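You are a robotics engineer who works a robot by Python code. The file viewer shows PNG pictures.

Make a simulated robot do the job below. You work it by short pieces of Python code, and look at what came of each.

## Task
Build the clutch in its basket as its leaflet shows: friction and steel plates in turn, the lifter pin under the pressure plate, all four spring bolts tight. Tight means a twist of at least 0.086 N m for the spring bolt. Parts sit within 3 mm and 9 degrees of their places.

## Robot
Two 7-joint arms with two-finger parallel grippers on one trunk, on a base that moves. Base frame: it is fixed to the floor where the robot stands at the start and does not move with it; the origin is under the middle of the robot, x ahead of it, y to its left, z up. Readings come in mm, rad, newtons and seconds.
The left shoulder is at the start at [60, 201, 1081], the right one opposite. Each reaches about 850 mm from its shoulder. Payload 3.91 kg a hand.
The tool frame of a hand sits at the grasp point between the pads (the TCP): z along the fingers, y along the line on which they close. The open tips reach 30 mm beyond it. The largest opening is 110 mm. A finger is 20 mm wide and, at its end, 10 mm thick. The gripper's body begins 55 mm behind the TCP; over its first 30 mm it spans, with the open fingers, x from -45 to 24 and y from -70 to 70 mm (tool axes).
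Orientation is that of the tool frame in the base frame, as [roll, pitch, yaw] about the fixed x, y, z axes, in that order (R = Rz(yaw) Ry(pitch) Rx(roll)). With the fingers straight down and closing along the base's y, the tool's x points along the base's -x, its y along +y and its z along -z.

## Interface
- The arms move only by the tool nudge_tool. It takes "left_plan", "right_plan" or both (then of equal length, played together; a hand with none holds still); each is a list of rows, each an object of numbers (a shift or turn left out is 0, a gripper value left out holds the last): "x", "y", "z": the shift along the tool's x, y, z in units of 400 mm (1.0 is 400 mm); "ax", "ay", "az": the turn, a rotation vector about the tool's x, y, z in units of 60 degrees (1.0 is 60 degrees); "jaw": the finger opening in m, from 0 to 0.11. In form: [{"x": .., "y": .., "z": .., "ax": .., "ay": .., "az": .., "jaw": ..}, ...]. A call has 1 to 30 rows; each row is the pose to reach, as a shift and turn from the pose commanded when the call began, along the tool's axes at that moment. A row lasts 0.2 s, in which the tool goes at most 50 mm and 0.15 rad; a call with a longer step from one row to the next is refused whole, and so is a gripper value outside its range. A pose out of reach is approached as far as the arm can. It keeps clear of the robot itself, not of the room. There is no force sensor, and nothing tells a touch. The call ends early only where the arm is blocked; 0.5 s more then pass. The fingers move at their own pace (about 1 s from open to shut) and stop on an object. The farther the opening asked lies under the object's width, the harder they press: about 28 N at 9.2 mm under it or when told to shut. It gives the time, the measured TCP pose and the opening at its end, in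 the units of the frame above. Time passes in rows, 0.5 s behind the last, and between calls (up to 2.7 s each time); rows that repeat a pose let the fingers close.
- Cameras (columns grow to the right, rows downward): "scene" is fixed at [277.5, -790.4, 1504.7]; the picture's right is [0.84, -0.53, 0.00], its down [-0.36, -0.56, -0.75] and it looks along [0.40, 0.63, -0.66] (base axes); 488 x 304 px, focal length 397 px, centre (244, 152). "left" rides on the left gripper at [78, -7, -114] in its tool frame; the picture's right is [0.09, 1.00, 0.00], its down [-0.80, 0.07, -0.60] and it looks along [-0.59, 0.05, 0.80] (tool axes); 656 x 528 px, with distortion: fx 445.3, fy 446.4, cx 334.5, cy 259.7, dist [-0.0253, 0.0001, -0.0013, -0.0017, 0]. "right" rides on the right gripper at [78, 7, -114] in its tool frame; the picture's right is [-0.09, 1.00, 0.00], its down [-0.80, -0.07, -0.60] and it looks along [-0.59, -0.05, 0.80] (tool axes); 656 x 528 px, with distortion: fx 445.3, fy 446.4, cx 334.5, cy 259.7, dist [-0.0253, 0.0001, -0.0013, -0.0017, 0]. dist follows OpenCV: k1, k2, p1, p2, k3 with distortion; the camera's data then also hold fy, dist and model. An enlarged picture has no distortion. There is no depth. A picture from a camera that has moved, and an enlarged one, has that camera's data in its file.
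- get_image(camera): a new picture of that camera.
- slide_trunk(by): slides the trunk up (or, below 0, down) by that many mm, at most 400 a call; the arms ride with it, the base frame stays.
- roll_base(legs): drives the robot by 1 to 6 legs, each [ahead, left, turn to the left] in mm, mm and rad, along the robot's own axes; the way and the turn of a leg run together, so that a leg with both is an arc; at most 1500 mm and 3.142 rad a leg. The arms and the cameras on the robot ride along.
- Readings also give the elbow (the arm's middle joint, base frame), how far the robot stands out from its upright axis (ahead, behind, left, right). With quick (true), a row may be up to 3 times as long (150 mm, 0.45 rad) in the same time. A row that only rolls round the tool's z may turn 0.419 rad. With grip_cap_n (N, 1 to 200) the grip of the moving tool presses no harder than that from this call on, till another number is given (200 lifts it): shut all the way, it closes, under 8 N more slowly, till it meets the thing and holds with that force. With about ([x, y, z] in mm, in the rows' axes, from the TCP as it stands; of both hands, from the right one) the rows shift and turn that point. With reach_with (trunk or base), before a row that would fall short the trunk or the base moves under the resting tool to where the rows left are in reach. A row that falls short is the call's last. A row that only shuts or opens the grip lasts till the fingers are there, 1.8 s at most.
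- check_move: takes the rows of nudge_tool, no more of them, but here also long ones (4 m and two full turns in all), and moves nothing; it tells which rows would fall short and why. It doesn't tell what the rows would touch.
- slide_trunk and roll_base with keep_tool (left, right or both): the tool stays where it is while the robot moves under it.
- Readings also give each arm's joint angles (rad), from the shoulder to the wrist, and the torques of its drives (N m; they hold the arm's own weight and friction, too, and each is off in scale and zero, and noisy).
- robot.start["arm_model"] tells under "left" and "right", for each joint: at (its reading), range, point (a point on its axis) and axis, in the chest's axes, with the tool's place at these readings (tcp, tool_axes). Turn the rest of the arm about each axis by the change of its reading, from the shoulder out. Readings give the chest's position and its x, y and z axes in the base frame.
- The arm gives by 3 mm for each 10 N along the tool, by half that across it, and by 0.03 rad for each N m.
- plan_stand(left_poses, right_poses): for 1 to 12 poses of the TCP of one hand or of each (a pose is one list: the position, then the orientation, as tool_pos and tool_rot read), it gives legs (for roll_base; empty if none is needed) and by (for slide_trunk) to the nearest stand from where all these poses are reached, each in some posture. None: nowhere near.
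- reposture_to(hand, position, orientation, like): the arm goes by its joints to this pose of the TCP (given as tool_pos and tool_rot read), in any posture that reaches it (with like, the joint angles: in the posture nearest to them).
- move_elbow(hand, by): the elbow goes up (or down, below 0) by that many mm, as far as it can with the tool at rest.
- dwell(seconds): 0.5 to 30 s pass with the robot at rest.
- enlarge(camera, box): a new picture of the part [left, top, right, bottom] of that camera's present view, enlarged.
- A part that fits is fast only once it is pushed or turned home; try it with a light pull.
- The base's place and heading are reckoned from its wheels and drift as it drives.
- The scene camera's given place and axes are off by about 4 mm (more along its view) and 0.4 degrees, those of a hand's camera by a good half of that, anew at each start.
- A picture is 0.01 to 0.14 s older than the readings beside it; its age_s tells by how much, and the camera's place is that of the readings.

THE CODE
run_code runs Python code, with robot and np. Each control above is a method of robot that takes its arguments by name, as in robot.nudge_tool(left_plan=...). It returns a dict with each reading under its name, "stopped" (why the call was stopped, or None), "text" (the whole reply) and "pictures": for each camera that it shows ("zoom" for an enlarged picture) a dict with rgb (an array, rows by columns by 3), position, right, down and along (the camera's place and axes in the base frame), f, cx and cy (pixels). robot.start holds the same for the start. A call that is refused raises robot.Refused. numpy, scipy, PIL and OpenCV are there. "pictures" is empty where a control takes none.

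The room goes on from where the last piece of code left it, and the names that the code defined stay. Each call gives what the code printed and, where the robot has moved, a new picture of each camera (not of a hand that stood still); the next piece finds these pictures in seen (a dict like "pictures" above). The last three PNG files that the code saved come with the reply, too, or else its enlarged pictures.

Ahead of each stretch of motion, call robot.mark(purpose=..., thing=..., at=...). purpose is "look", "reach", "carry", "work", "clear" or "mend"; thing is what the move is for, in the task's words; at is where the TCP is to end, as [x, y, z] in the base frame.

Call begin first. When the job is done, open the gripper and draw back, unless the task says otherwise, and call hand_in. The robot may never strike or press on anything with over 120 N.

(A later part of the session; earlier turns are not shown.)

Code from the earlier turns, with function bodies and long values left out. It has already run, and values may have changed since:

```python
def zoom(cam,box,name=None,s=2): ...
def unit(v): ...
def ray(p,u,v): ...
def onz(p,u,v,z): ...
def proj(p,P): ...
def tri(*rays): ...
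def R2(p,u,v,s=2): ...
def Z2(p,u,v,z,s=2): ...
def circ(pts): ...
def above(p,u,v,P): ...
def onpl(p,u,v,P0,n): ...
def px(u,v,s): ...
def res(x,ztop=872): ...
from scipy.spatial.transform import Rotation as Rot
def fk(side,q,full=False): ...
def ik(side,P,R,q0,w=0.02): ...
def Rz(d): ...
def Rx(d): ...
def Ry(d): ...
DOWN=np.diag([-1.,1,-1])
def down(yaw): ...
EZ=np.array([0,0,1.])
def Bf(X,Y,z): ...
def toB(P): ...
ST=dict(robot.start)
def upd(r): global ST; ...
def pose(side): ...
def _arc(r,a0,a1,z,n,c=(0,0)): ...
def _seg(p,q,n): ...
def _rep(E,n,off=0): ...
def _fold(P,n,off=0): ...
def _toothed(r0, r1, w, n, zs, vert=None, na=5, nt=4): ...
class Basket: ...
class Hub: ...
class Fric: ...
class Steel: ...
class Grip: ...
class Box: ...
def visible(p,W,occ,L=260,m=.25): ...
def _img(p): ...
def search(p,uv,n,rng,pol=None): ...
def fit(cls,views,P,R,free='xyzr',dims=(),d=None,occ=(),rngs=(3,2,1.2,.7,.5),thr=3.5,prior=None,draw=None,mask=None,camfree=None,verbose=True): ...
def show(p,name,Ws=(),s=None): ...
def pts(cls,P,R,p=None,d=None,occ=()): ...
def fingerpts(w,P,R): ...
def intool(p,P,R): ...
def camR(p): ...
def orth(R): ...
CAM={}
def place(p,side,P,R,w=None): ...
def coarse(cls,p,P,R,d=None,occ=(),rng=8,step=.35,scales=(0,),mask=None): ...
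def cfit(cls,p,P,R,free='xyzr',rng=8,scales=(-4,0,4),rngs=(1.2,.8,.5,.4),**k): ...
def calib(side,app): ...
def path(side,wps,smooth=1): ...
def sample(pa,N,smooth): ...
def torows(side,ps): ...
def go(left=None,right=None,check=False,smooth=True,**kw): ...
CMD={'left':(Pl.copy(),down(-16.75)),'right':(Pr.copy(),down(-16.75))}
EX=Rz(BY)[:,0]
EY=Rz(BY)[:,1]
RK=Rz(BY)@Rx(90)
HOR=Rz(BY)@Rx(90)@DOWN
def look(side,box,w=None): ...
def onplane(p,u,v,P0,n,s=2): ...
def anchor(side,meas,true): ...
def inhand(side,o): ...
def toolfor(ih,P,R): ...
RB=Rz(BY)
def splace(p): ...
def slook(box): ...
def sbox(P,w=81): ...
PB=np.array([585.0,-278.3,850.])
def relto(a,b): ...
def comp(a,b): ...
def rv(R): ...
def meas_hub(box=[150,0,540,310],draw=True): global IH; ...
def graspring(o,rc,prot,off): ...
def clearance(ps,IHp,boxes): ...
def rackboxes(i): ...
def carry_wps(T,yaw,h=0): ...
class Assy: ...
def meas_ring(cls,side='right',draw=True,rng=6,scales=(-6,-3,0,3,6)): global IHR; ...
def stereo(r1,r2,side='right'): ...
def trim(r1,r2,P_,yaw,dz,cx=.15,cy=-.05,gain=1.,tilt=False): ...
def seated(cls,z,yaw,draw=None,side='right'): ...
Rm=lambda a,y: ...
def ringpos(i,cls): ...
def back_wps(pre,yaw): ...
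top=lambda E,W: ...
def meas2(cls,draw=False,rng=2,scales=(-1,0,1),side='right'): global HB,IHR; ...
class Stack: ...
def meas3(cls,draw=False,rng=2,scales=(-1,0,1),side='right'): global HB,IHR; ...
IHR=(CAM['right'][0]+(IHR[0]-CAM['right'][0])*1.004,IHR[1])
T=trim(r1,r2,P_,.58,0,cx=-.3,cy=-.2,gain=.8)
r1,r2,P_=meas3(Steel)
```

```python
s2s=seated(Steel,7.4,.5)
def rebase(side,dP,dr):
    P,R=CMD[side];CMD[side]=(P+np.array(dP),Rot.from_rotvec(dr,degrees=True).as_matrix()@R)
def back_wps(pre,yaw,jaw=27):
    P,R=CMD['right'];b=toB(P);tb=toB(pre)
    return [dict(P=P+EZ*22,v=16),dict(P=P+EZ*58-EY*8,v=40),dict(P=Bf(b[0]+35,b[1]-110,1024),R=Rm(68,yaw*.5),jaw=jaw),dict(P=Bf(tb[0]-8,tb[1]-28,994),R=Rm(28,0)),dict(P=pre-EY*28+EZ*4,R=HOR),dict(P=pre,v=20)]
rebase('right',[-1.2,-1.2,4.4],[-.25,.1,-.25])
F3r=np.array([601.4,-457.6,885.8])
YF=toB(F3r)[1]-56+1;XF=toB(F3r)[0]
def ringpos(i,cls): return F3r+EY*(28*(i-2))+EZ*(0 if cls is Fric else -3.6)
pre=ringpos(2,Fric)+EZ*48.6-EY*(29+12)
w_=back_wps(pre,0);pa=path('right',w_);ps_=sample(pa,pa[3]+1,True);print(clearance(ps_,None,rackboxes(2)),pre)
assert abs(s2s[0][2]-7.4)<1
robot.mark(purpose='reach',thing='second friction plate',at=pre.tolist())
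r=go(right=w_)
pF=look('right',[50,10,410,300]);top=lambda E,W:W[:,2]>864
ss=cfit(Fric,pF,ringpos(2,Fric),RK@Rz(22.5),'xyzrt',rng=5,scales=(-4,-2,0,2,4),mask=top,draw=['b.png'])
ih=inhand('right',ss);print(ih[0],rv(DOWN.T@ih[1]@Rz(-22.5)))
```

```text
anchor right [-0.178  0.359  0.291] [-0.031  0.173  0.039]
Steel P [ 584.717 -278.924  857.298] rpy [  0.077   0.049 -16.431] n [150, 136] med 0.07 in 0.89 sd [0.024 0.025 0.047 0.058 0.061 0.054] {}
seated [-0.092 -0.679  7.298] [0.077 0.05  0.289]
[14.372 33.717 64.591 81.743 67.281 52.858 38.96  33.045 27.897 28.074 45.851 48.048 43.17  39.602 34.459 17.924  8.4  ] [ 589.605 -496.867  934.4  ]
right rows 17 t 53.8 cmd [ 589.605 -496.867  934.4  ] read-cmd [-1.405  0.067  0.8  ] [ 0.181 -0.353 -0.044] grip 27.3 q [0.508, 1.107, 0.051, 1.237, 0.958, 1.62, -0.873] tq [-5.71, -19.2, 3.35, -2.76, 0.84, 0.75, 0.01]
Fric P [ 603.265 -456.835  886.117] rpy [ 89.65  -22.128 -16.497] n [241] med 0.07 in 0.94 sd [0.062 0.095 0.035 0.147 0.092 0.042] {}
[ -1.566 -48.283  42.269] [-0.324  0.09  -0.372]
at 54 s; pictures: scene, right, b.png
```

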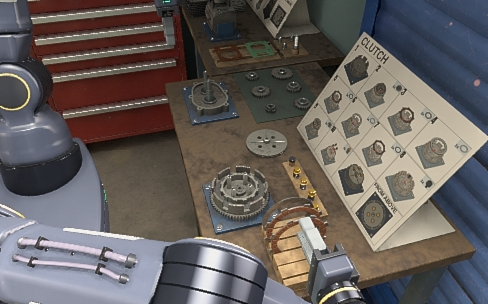

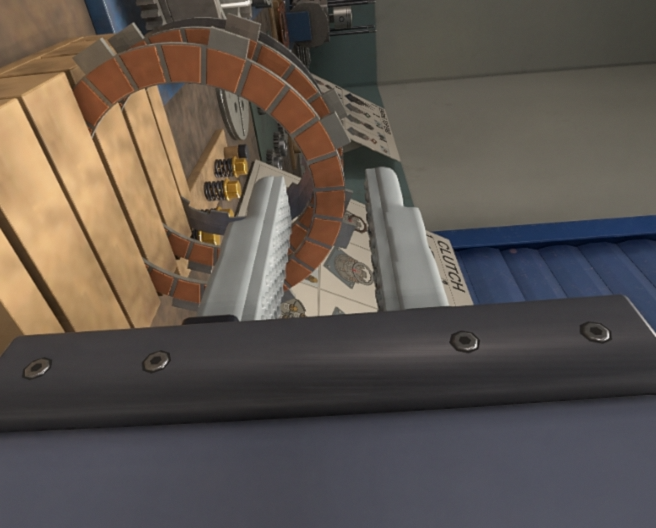

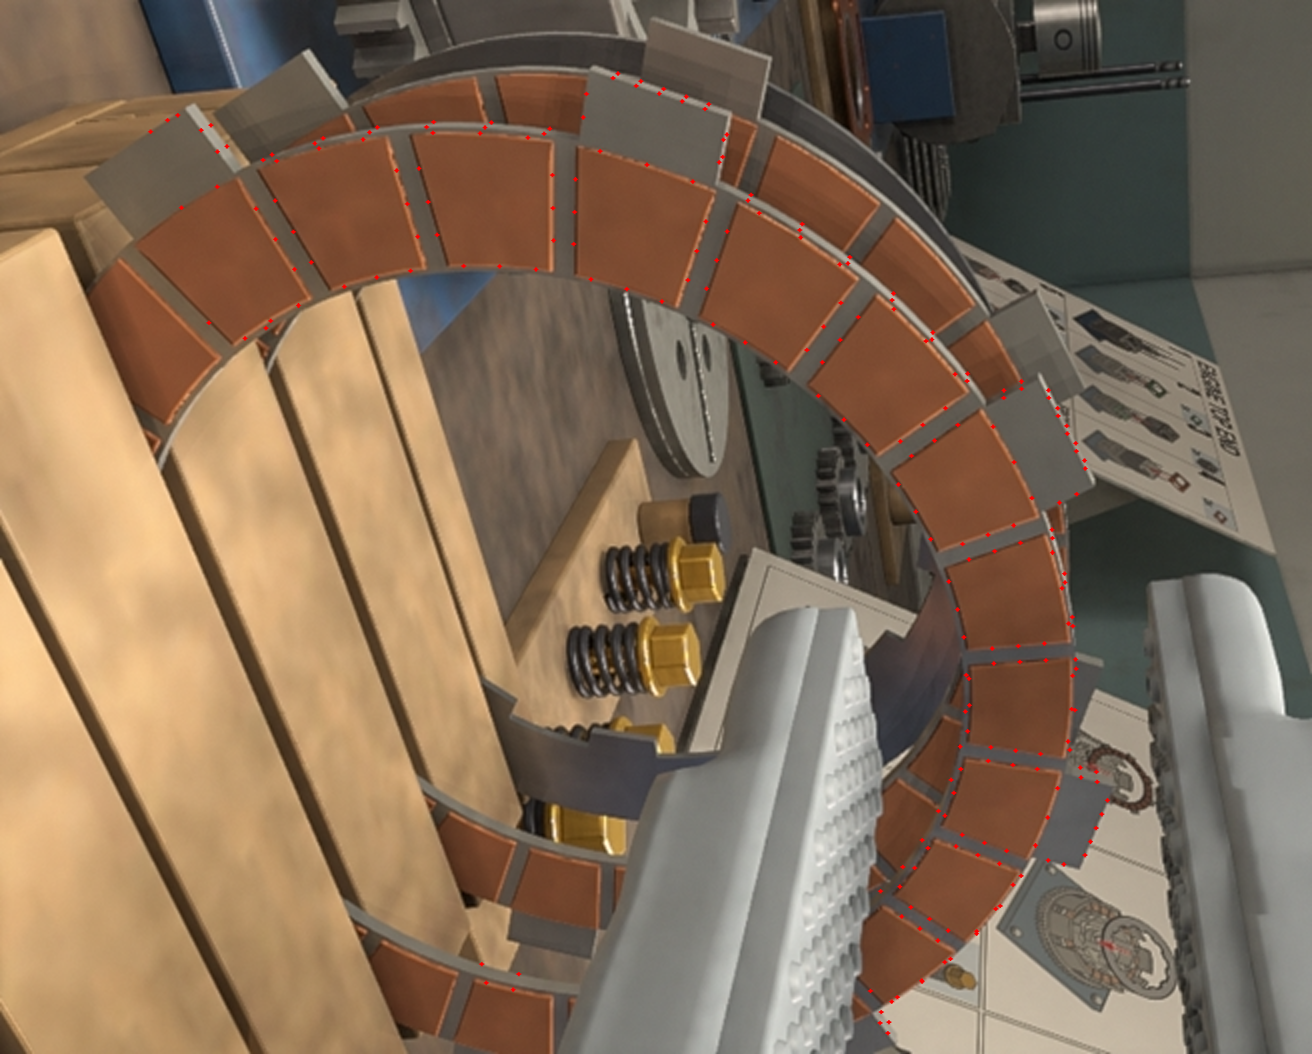

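```python
def carry_from(P,T,yaw,h=0):
    b=toB(P);tb=toB(T[0])
    return [dict(P=Bf(b[0]-5,b[1]+8,1010+h),R=Rm(22,0)),dict(P=Bf(b[0]-25,(b[1]*3+tb[1])/4-15,1052+h),R=Rm(54,yaw*.3)),dict(P=Bf(tb[0]+15,tb[1]-60,1018+h),R=Rm(85,yaw*.85)),dict(P=T[0]+EZ*26,R=T[1],v=40),dict(P=T[0],v=18)]
G=graspring(ss,48.9,0.7,22.5);print(toB(G[0]-CMD['right'][0]))
robot.mark(purpose='reach',thing='second friction plate',at=G[0].tolist())
r=go(right=[dict(P=G[0],R=G[1],v=6),dict(n=1),dict(jaw=7.5,n=3)])
pF=look('right',[30,10,410,320]);s2_=cfit(Fric,pF,ss[0],ss[1],'xyzrt',rng=2,scales=(-1,0,1),mask=top);IHR=inhand('right',s2_);print(IHR[0],rv(DOWN.T@IHR[1]@Rz(-22.5)))
assert 27.5<IHR[0][2]<30 and 9.5<ST['right_grip_width']<13
rebase('right',[0,1,-3.6],[.3,-.2,.2]);P,R=CMD['right']
T=toolfor(IHR,PB+RB@np.array([0,0,39]),RB@Rz(45))
w_=[dict(P=P+EZ*8,v=6),dict(P=P+EZ*40,v=16)]+carry_from(P,T,22.5,-6)
pa=path('right',w_);ps_=sample(pa,pa[3]+1,True);c_=clearance(ps_,IHR,rackboxes(3));print(c_)
assert c_[5:].min()>9
robot.mark(purpose='carry',thing='second friction plate',at=T[0].tolist())
r=go(right=w_)
Assy.d['stack']=9.1
r1,r2,P_=meas3(Fric,rng=6,scales=(-6,-3,0,3,6),draw=True)
```

```text
[ 1.93  13.247  0.781]
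right rows 8 t 56.1 cmd [ 595.264 -484.735  935.181] read-cmd [-2.664 -0.665 -0.681] [ 0.423 -0.276 -0.136] grip 10.9 q [0.489, 1.105, 0.058, 1.258, 0.967, 1.592, -0.866] tq [-5.71, -17.77, 2.44, -2.62, 0.32, 0.33, 0.1]
Fric P [ 604.254 -457.088  886.223] rpy [ 89.334 -22.379 -16.375] n [180] med 0.07 in 0.95 sd [0.064 0.095 0.058 0.148 0.106 0.059] {}
[ -1.019 -48.788  29.34 ] [-0.292 -0.001  0.252]
[ 0.     0.     0.    11.495 20.701 29.629 34.419 36.214 39.641 45.281 51.766 42.644 31.36  26.2   28.099 22.386 21.083 40.234 21.222 12.476]
right rows 20 t 61.3 cmd [ 579.302 -229.987  918.588] read-cmd [-0.002 -2.213  0.812] [-0.501  0.009 -0.337] grip 10.9 q [-0.789, 0.946, -0.307, 1.576, -0.061, 0.84, 0.243] tq [-4.38, -15.91, 0.42, -4.81, 0.03, 0.04, 0.01]
anchor right [ 1.505 -0.929 -2.726] [-0.436  0.03  -0.143]
IH [ -0.765 -48.823  29.43 ] [-0.361  0.112 22.571]
hand  [ 1.425 -0.852 36.55 ] [-0.532 -0.017 44.676]
scene [ 1.089 -3.36  38.892] [-0.225 -0.019 44.761]  hub {'hx': np.float64(-0.3016712086217458), 'hy': np.float64(-0.15379796285957617), 'hz': 1.4, 'hr': np.float64(0.5907881327966193), 'stack': 9.1}
tips z [35.888 35.811 35.914 35.836]
stereo [ 1.697 -0.894 36.236] [0.06 0.06] scale 1.0024
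at 61 s; pictures: scene, right, b.png, a.png
```

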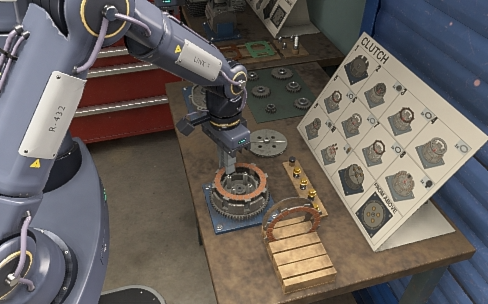

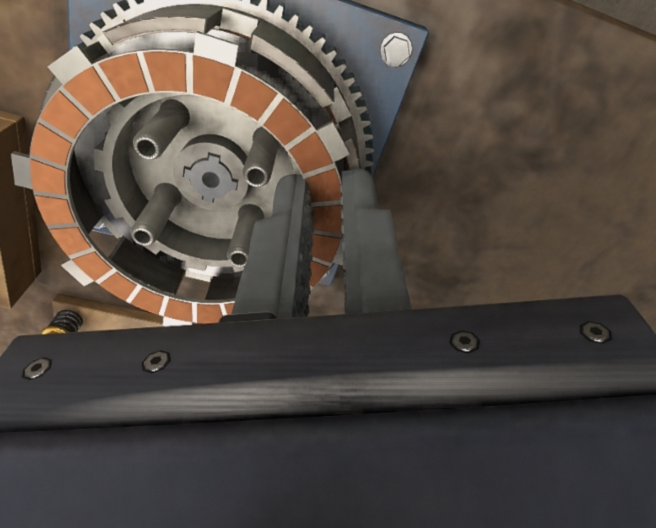

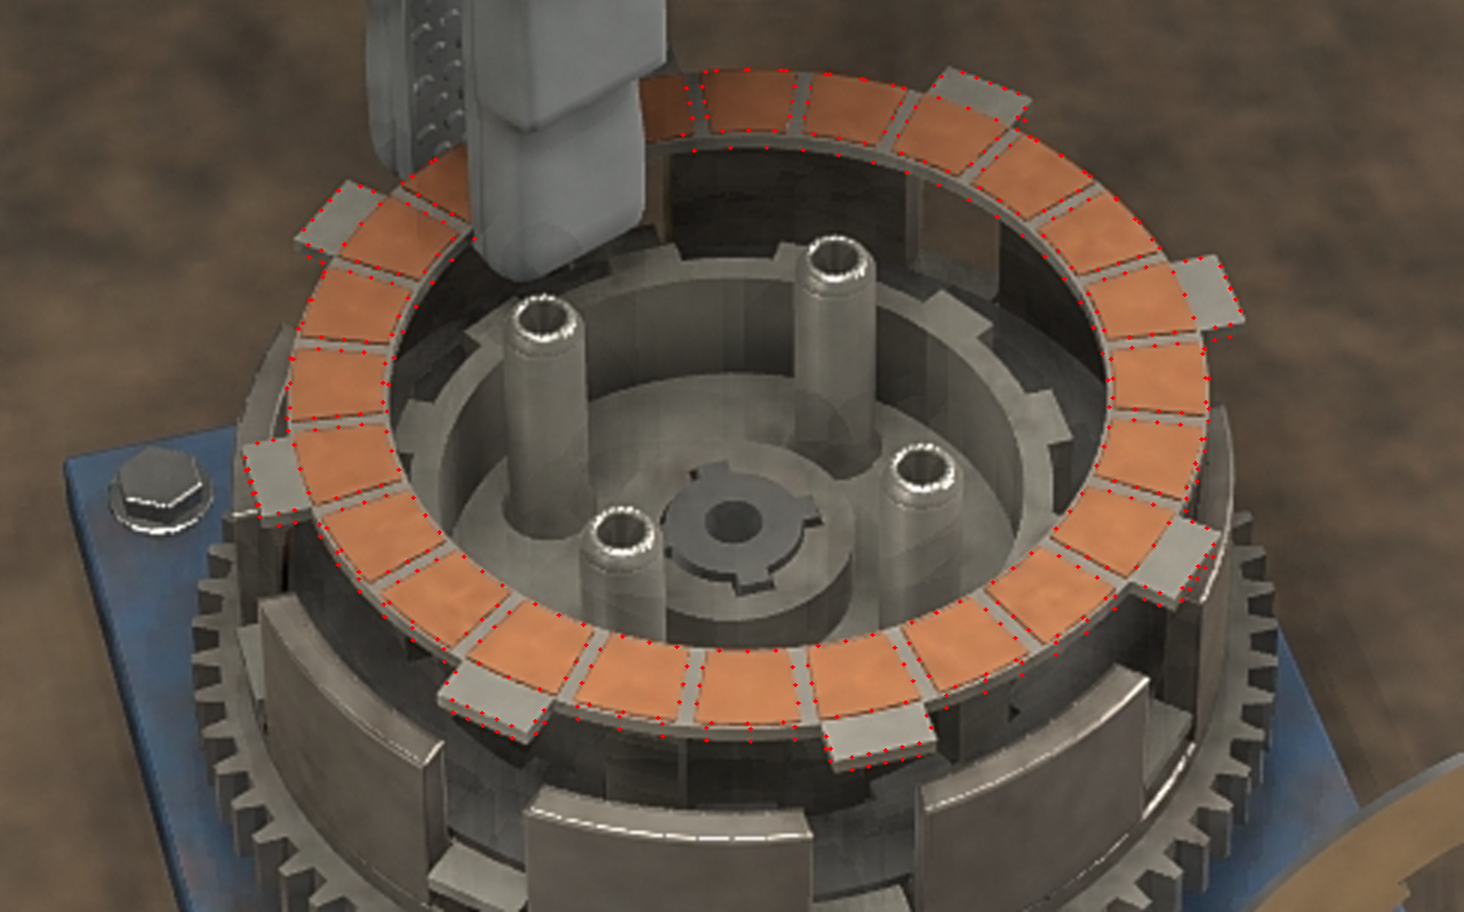

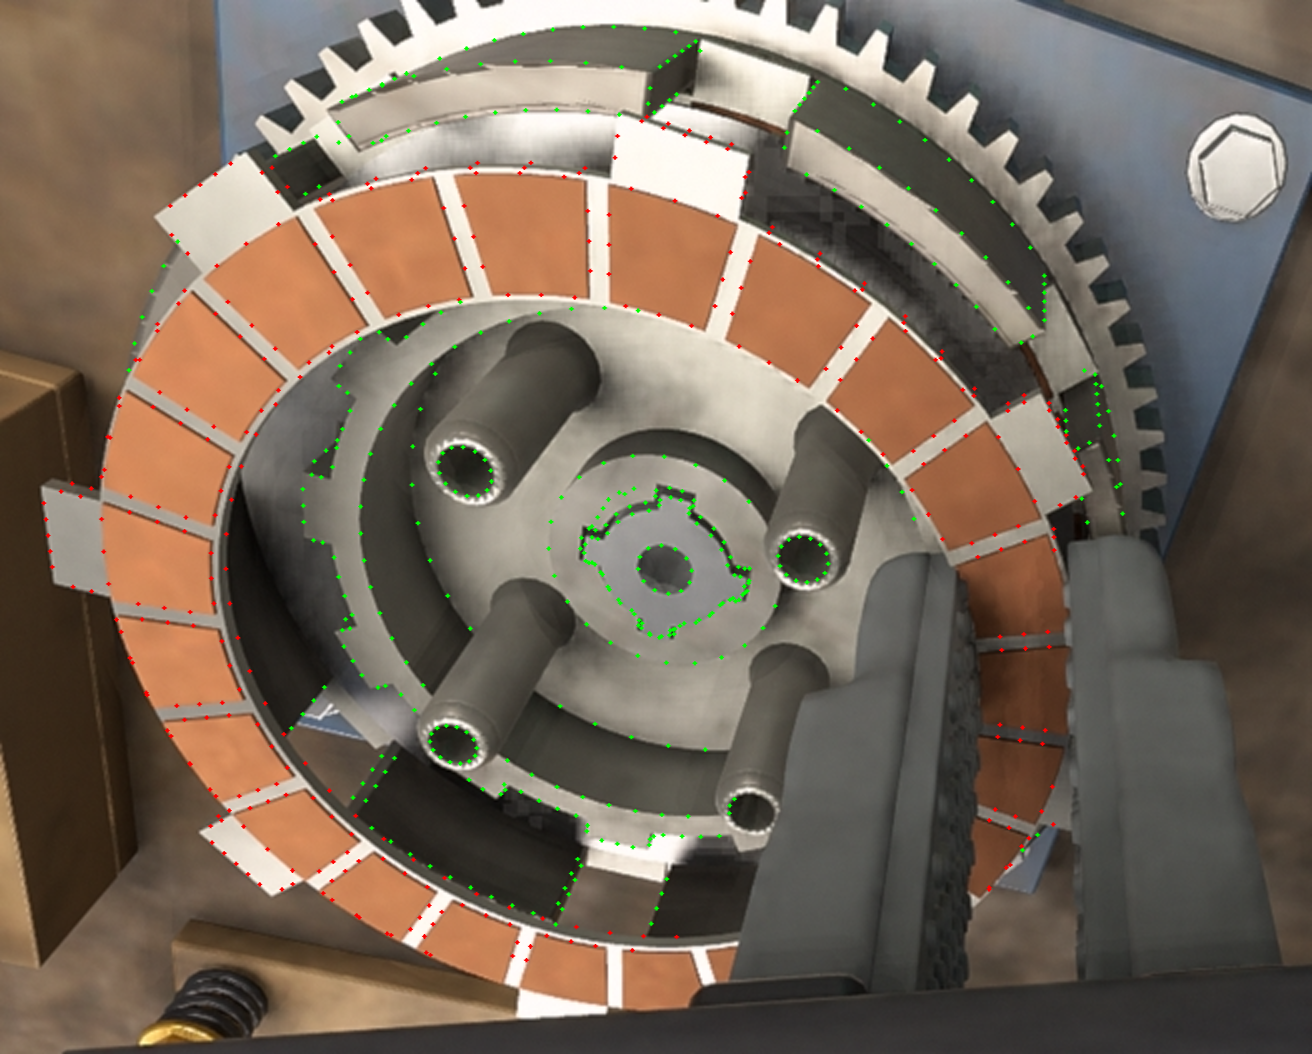

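```python
T=trim(r1,r2,P_,45,-7.8,cx=-.15,cy=-.1,gain=.8)
robot.mark(purpose='carry',thing='second friction plate',at=T[0].tolist())
r=go(right=[dict(P=T[0]+EZ*3,R=T[1],v=4),dict(P=T[0],v=2)])
r1,r2,P_=meas3(Fric)
```

```text
right rows 4 t 62.3 cmd [ 579.383 -229.903  908.062] read-cmd [-1.083  0.603  4.638] [-0.065 -0.021 -0.419] grip 10.9 q [-0.789, 0.96, -0.304, 1.581, -0.059, 0.82, 0.248] tq [-4.73, -15.39, 0.6, -4.68, 0.05, -0.05, 0.06]
anchor right [0.055 0.944 0.293] [ 0.147 -0.044 -0.218]
IH [ -0.777 -48.836  29.461] [-0.385  0.069 22.566]
hand  [-0.427  0.701 28.892] [-0.386 -0.067 44.678]
scene [-0.584 -2.086 32.239] [-0.273 -0.031 44.714]  hub {'hx': np.float64(-0.3130338628805759), 'hy': np.float64(-0.18418764815132513), 'hz': 1.4, 'hr': np.float64(0.5592923750078305), 'stack': 9.1}
tips z [28.352 28.354 28.357 28.359]
stereo [-0.077  0.778 28.916] [0.32 0.32] scale 1.0009
at 62 s; pictures: scene, right, 176_zoom.png, 177_zoom.png
```

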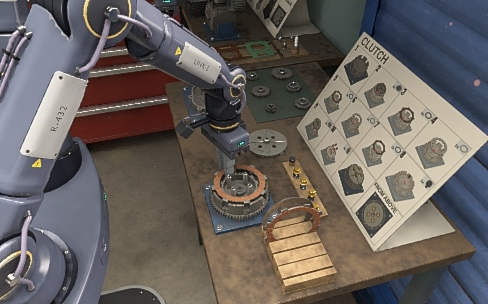

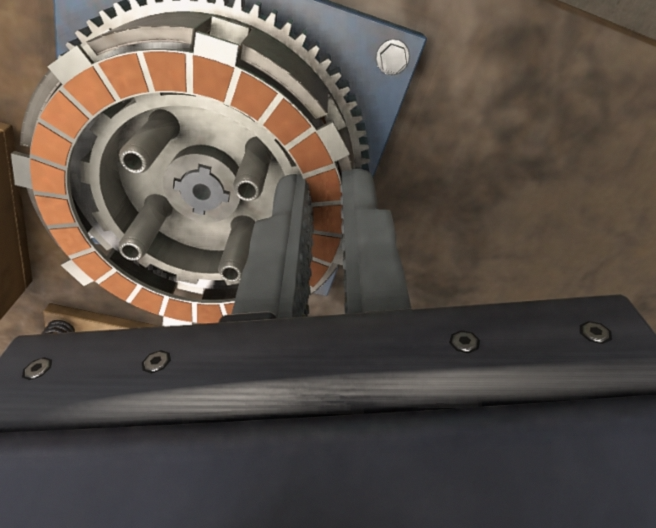

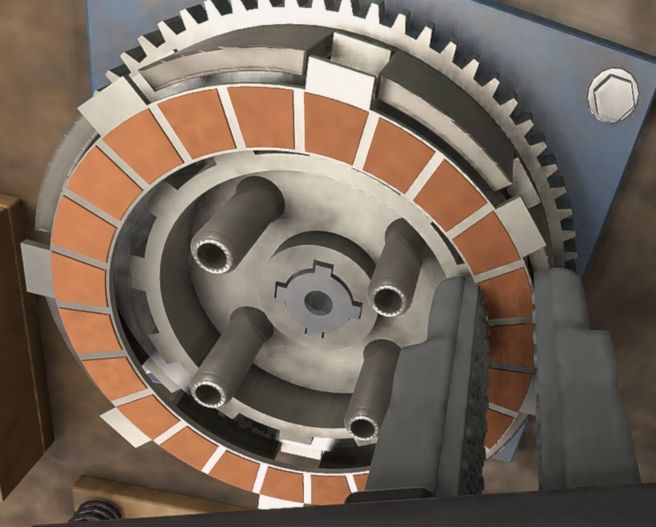

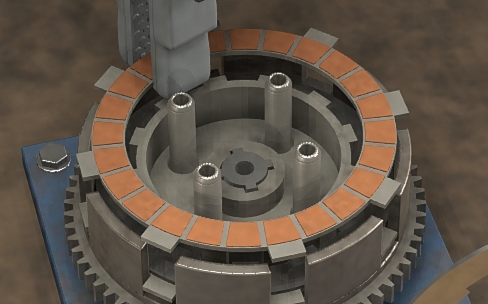

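```python
def ok(r1,r2,P_,cx,cy,yaw,tol,ty):
    ya=(Rot.from_matrix(r1[1]).as_euler('zxy',degrees=True)[0]+Rot.from_matrix(r2[1]).as_euler('zxy',degrees=True)[0])/2
    print('off',np.hypot(P_[0]-cx,P_[1]-cy),ya-yaw);return np.hypot(P_[0]-cx,P_[1]-cy)<tol and abs(ya-yaw)<ty
def release(thing,jaw):
    robot.mark(purpose='clear',thing=thing,at=CMD['right'][0].tolist())
    r=go(right=[dict(jaw=jaw,n=2)],smooth=False)
    ps=slook(sbox(PB+[0,0,15]));show(ps,'b.png')
T=trim(r1,r2,P_,45,-.3,cx=-.15,cy=-.1,gain=.75)
r=go(right=[dict(P=T[0],R=T[1],n=1)])
r1,r2,P_=meas3(Fric)
if ok(r1,r2,P_,-.15,-.1,45,.5,.42): release('second friction plate',16.5)
```

```text
right rows 2 t 63.0 cmd [ 579.003 -229.596  908.055] read-cmd [-1.103 -0.404  2.345] [-0.093 -0.023  0.144] grip 10.9 q [-0.787, 0.96, -0.302, 1.585, -0.063, 0.817, 0.239] tq [-4.45, -16.09, 0.62, -4.64, -0.01, 0.02, -0.01]
anchor right [-0.278 -0.203 -0.831] [0.098 0.076 0.337]
IH [ -0.754 -48.824  29.443] [-0.359  0.079 22.562]
hand  [-0.504 -0.079 27.688] [-0.293  0.05  45.239]
scene [-0.894 -2.872 30.309] [-0.341  0.025 45.144]  hub {'hx': np.float64(-0.3028100996941802), 'hy': np.float64(-0.09296210492925358), 'hz': 1.4, 'hr': np.float64(0.573515230085322), 'stack': 9.1}
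tips z [27.18  27.241 27.208 27.269]
stereo [-0.214 -0.127 27.327] [0.04 0.04] scale 1.0027
off 0.07006474949519877 0.19150548147962354
right rows 2 t 63.8 cmd [ 578.724 -229.799  907.224] read-cmd [-0.424 -0.001  3.776] [-0.202  0.014 -0.193] grip 16.9 q [-0.785, 0.96, -0.302, 1.581, -0.063, 0.82, 0.239] tq [-4.79, -15.35, 0.42, -4.86, 0.06, 0.04, 0.04]
at 64 s; pictures: scene, right, b.png
```

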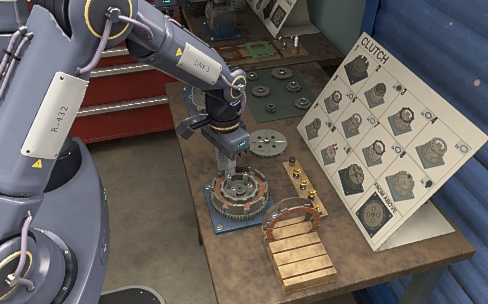

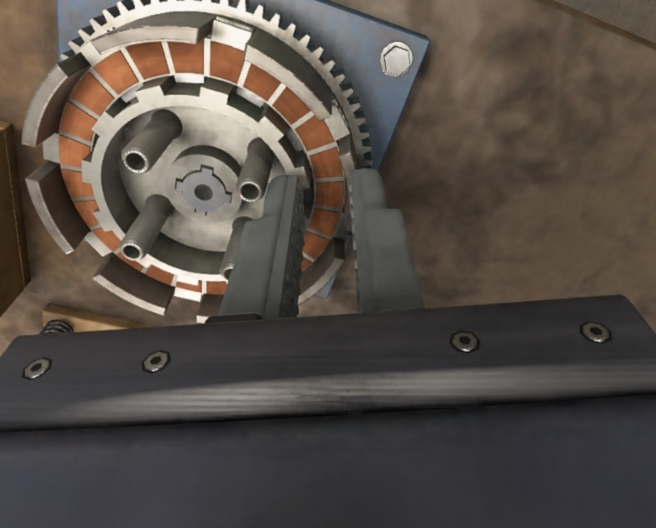

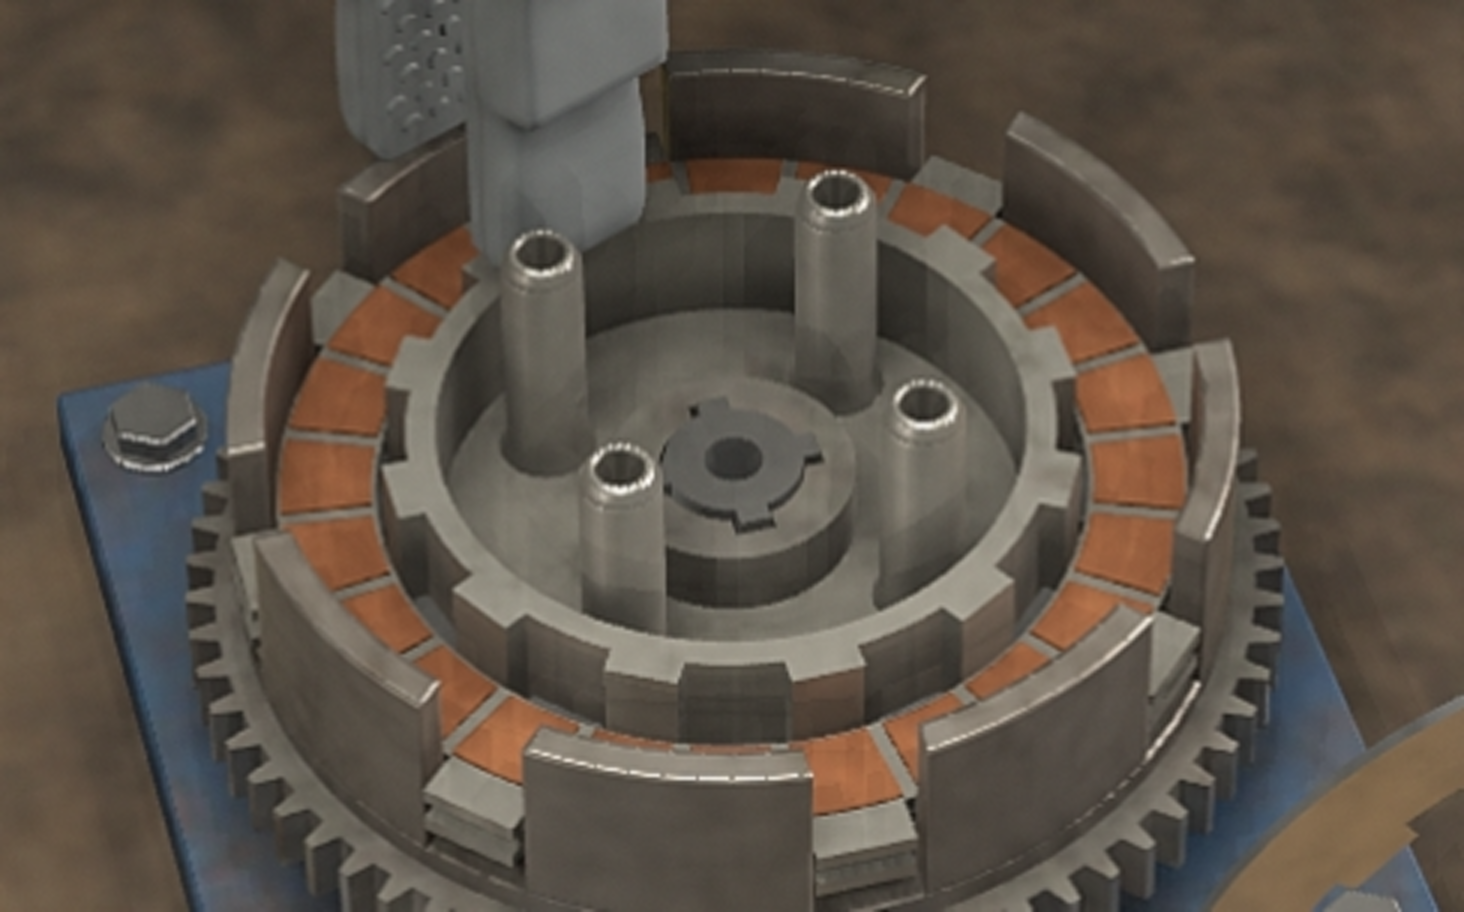

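```python
s3s=seated(Fric,9.1,0)
rebase('right',[-.8,0,3.5],[-.15,0,-.1])
F3r=np.array([602.2,-457.3,886.])
pre=ringpos(3,Fric)+EZ*48.6-EY*(29+12)
w_=back_wps(pre,22.5);pa=path('right',w_);ps_=sample(pa,pa[3]+1,True);print(clearance(ps_,None,rackboxes(3)),pre)
assert abs(s3s[0][2]-9.1)<1
robot.mark(purpose='reach',thing='third friction plate (it blocks the second steel plate)',at=pre.tolist())
r=go(right=w_)
pF=look('right',[50,10,410,300])
ss=cfit(Fric,pF,ringpos(3,Fric),RK@Rz(22.5),'xyzrt',rng=5,scales=(-4,-2,0,2,4),mask=top,draw=['b.png'])
ih=inhand('right',ss);print(ih[0],rv(DOWN.T@ih[1]@Rz(-22.5)))
```

```text
anchor right [ 0.698 -0.284  0.368] [ 0.028  0.206 -0.03 ]
Fric P [ 584.651 -278.115  859.011] rpy [ -0.056  -0.169 -17.065] n [295, 287] med 0.10 in 0.82 sd [0.021 0.02  0.033 0.041 0.035 0.022] {}
seated [-0.388  0.076  9.011] [-0.056 -0.169 -0.346]
[13.    33.618 64.376 80.6   65.983 53.239 40.693 33.615 28.391 30.461 45.122 48.596 43.227 39.531 34.579 17.935  8.083] [ 598.46 -469.75  934.6 ]
right rows 17 t 68.1 cmd [ 598.46 -469.75  934.6 ] read-cmd [-3.66 -1.15 -1.3 ] [-0.018 -0.414 -0.445] grip 26.8 q [0.504, 1.105, 0.119, 1.299, 0.942, 1.527, -0.883] tq [-5.83, -18.86, 3.48, -2.74, 0.83, 0.83, 0.08]
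Fric P [ 612.995 -429.553  886.712] rpy [ 89.497 -22.044 -16.279] n [244] med 0.08 in 0.92 sd [0.061 0.111 0.035 0.183 0.094 0.041] {}
[ -2.356 -47.888  42.68 ] [-0.467  0.25  -0.454]
at 68 s; pictures: scene, right, b.png
```

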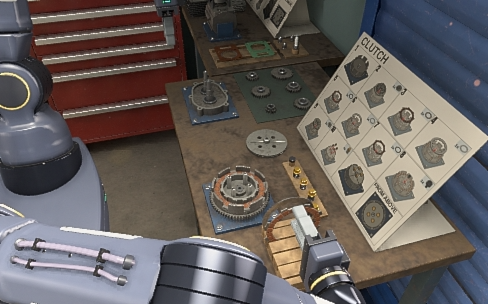

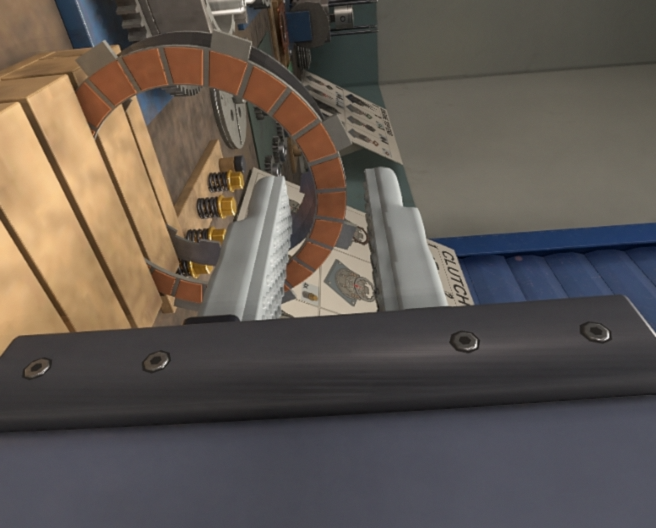

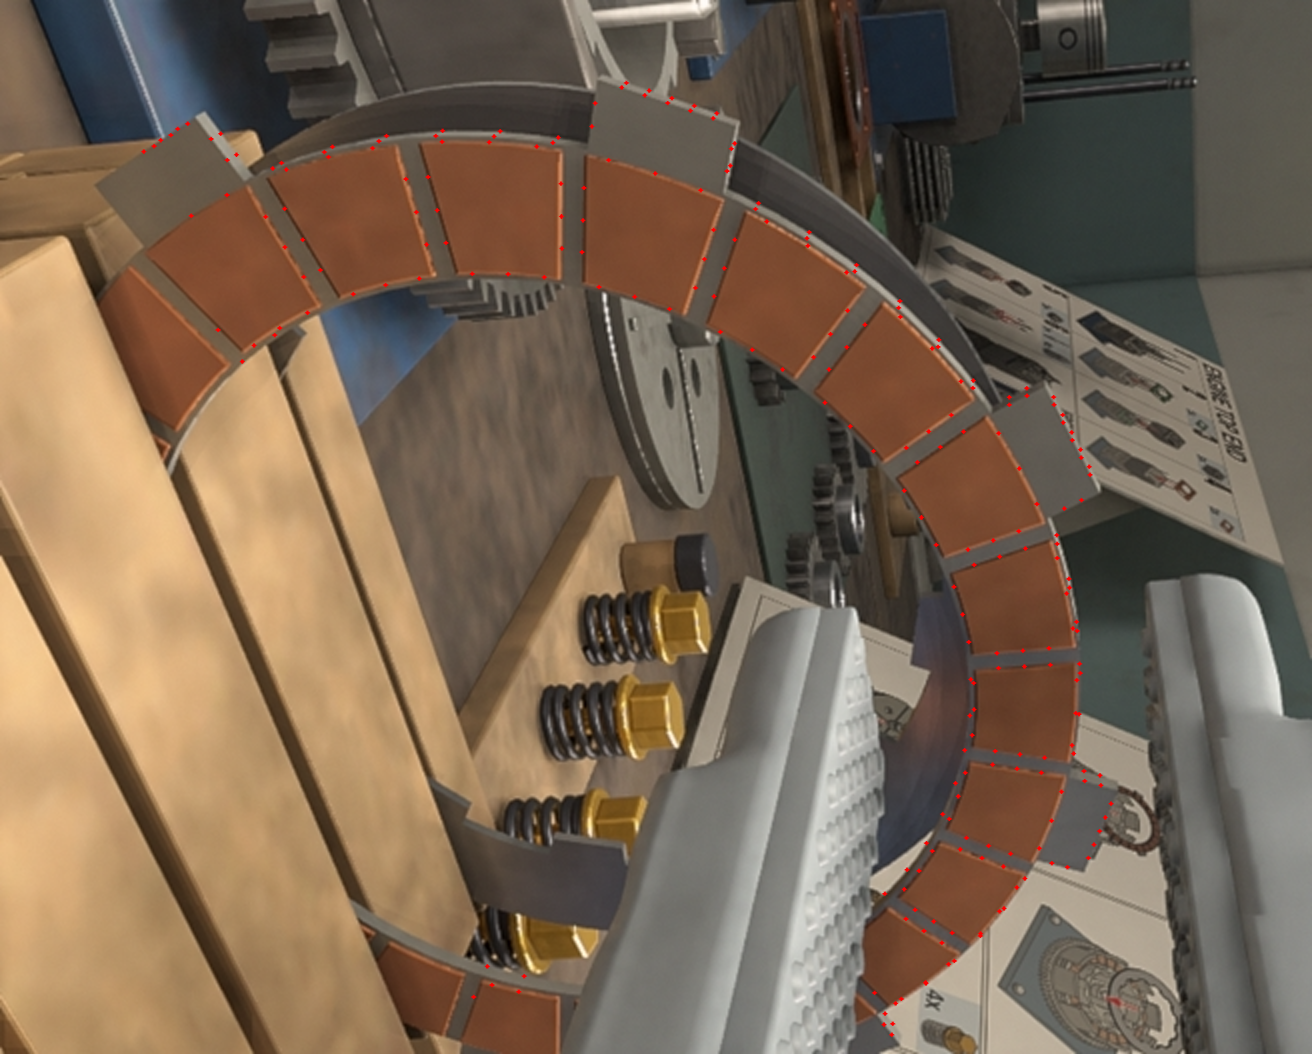

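```python
c1=onplane(pF,67,238,ss[0]-EY*3.4,EY);print(toB(c1-ss[0]))
c2=onplane(pF,259,133,ss[0]+EY*(28+12.5),EY);print(toB(c2-ss[0]))
sideB=look('right',[165,135,265,215]);show(sideB,'a.png');sideB2=look('right',[155,195,265,283]);show(sideB2,'b.png')
sideP=look('right',[170,75,270,155]);show(sideP,'c.png');ssF4=ss
```

```text
[-49.711  -3.4   -32.252]
[-49.818  40.5   -31.894]
at 68 s; pictures: a.png, b.png, c.png
```

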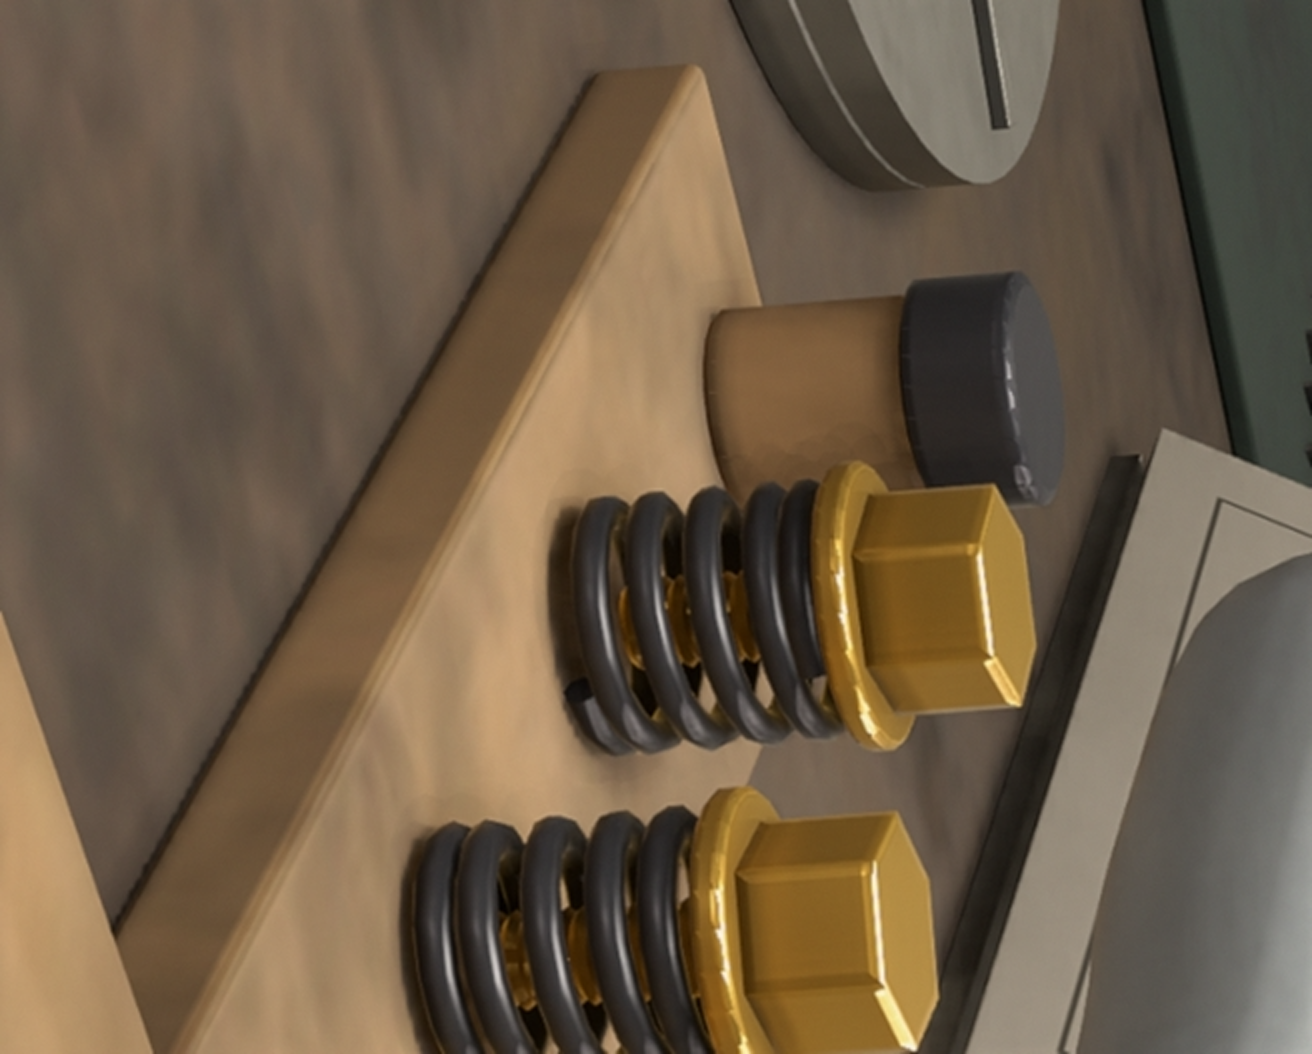

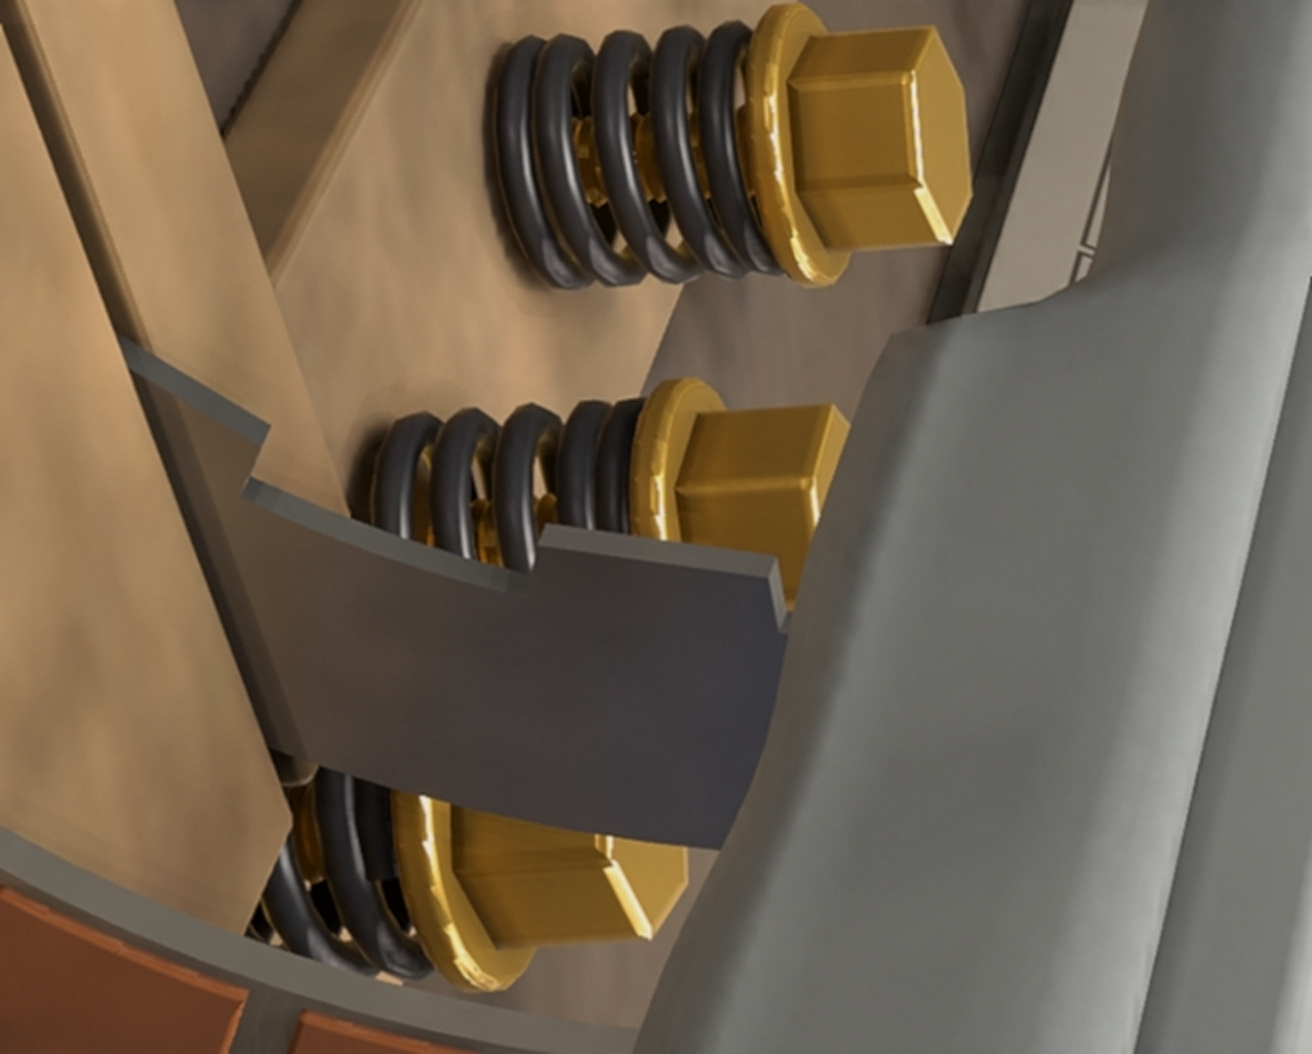

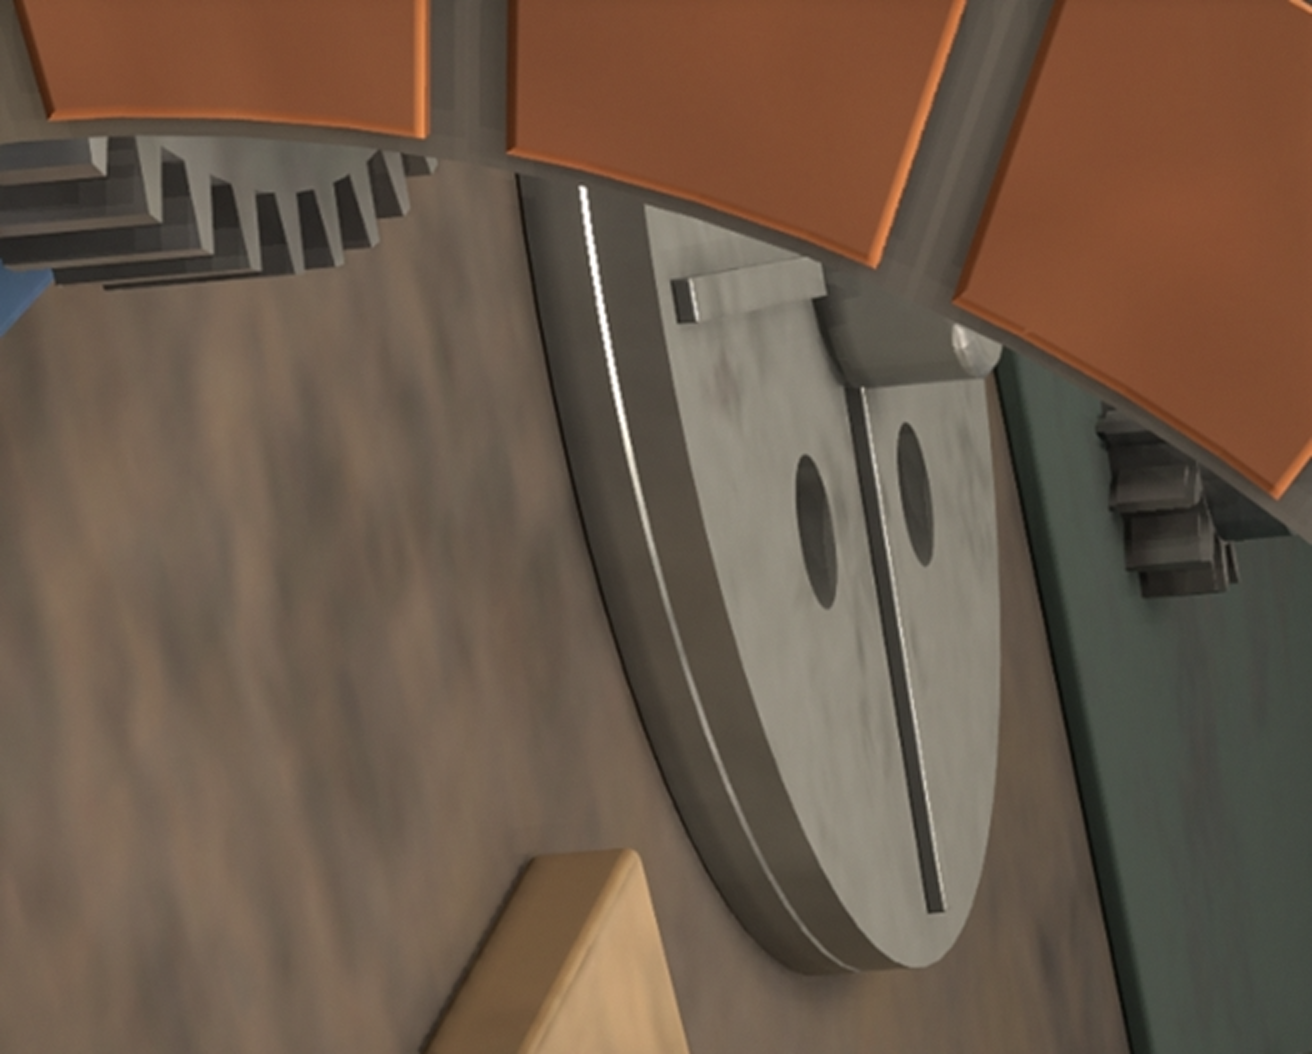

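```python
G=graspring(ss,48.9,0.9,22.5);print(toB(G[0]-CMD['right'][0]))
robot.mark(purpose='reach',thing='third friction plate',at=G[0].tolist())
r=go(right=[dict(P=G[0],R=G[1],v=6),dict(n=1),dict(jaw=7.5,n=3)])
pF=look('right',[30,10,410,320]);s2_=cfit(Fric,pF,ss[0],ss[1],'xyzrt',rng=2,scales=(-1,0,1),mask=top);IHR=inhand('right',s2_);print(IHR[0],rv(DOWN.T@IHR[1]@Rz(-22.5)))
assert 27.5<IHR[0][2]<30 and 9.5<ST['right_grip_width']<13
F4c=s2_[0].copy();P,R=CMD['right'];b=toB(P)
ASIDE=F4c-EX*27.7-EY*48-EZ*32.1
T=toolfor(IHR,ASIDE+EZ*10,RB@Rz(112.5));tb=toB(T[0])
w_=[dict(P=P+EZ*8,v=6),dict(P=P+EZ*42,v=16),dict(P=Bf(b[0]-10,b[1]-14,985),R=Rm(30,8)),dict(P=Bf(b[0]-45,b[1]-18,962),R=Rm(65,45)),dict(P=T[0]+EZ*26,R=Rm(88,86)),dict(P=T[0],R=T[1],v=16)]
YF=toB(F4c)[1]-84+1;XF=toB(F4c)[0]
bx=[((XF-50,YF-16,800),(XF+50,YF+128,854.6)),((XF-56,YF+28*4-4,800),(XF+56,YF+28*4+2,938)),((550,-380,700),(1000,300,822))]
pa=path('right',w_);ps_=sample(pa,pa[3]+1,True);c_=clearance(ps_,IHR,bx);print(c_,clearance(ps_,IHR,bx[1:2]))
go(right=w_,check=True)
```

```text
[ 2.871 13.98   1.245]
right rows 8 t 70.6 cmd [ 605.232 -457.187  935.845] read-cmd [-2.132 -0.513  0.055] [ 0.09  -0.084 -0.466] grip 10.8 q [0.478, 1.107, 0.124, 1.304, 0.951, 1.499, -0.862] tq [-5.91, -18.44, 3.85, -2.77, 0.88, 0.87, 0.05]
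Fric P [ 611.762 -429.813  886.831] rpy [ 89.634 -22.214 -16.212] n [187] med 0.08 in 0.92 sd [0.061 0.095 0.056 0.148 0.102 0.051] {}
[  1.11  -48.794  28.5  ] [0.126 0.118 0.171]
[ 0.     0.     0.    10.984 12.407 13.462 16.44  20.21  20.599 21.236 22.843 25.548 29.166 33.197 34.443 32.546 29.456 26.041 22.446 18.696 15.247
 13.021  9.674] [23.233 23.233 23.315 25.744 31.215 37.377 42.926 46.5   44.316 41.492 38.957 37.016 36.03  36.154 35.261 32.546 29.456 26.041 22.446 18.696 15.247
 13.021 12.002]
23 every row is in reach
at 71 s; pictures: scene, right, 194_zoom.png
```

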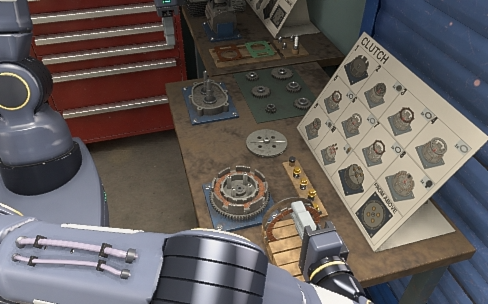

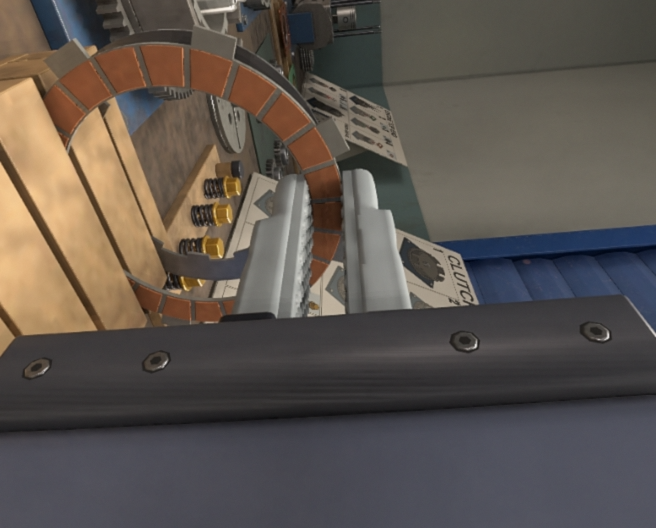

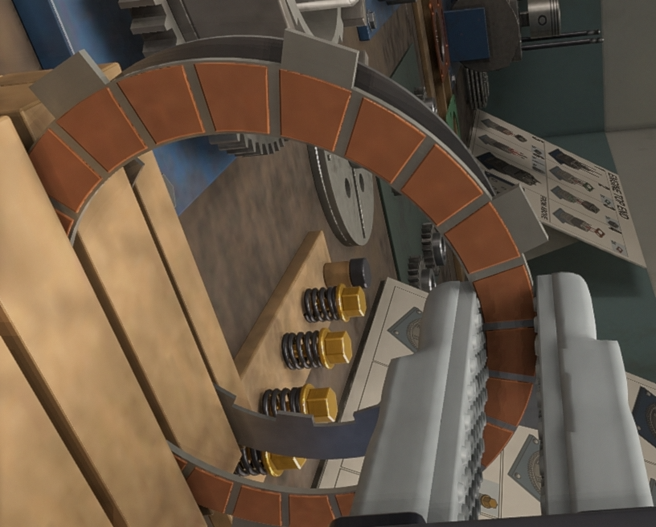

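```python
robot.mark(purpose='carry',thing='third friction plate (aside, onto the rack)',at=T[0].tolist())
r=go(right=w_)
p=look('right',[0,0,420,335]);o=fit(Fric,[p],*comp(CMD['right'],IHR),'xyzrt',rngs=(1,.6,.4));IHR=inhand('right',o);print(IHR[0])
pS=look('right',[0,120,330,380])
S5=cfit(Steel,p,F4c+EY*28-EZ*3.6,RK,'xyzrt',occ=[(Fric,Fric.d,o[0],o[1])],mask=top,scales=(-6,-3,0,3,6),draw=['a.png']);print(toB(S5[0]-o[0]))
```

```text
right rows 23 t 75.6 cmd [ 524.981 -452.614  893.126] read-cmd [-0.481 -1.186 -0.626] [ 0.257 -0.52   0.032] grip 10.8 q [-0.195, 0.681, -0.168, 1.854, -0.389, 0.663, -1.192] tq [-5.01, -13.18, 1.89, -4.16, 0.08, 0.03, 0.08]
Fric P [ 571.389 -467.848  864.498] rpy [ 0.034 -0.11  95.734] n [339] med 0.08 in 0.93 sd [0.048 0.022 0.084 0.056 0.07  0.025] {}
[  1.153 -48.77   28.733]
Steel P [ 621.275 -415.328  881.835] rpy [ 90.     0.   -16.72] n [0] med 0.00 in 1.00 sd [7.5 7.5 7.5 7.5 7.5 7.5] {}
[32.667 64.652 17.337]
at 76 s; pictures: scene, right, 198_zoom.png, 199_zoom.png
```

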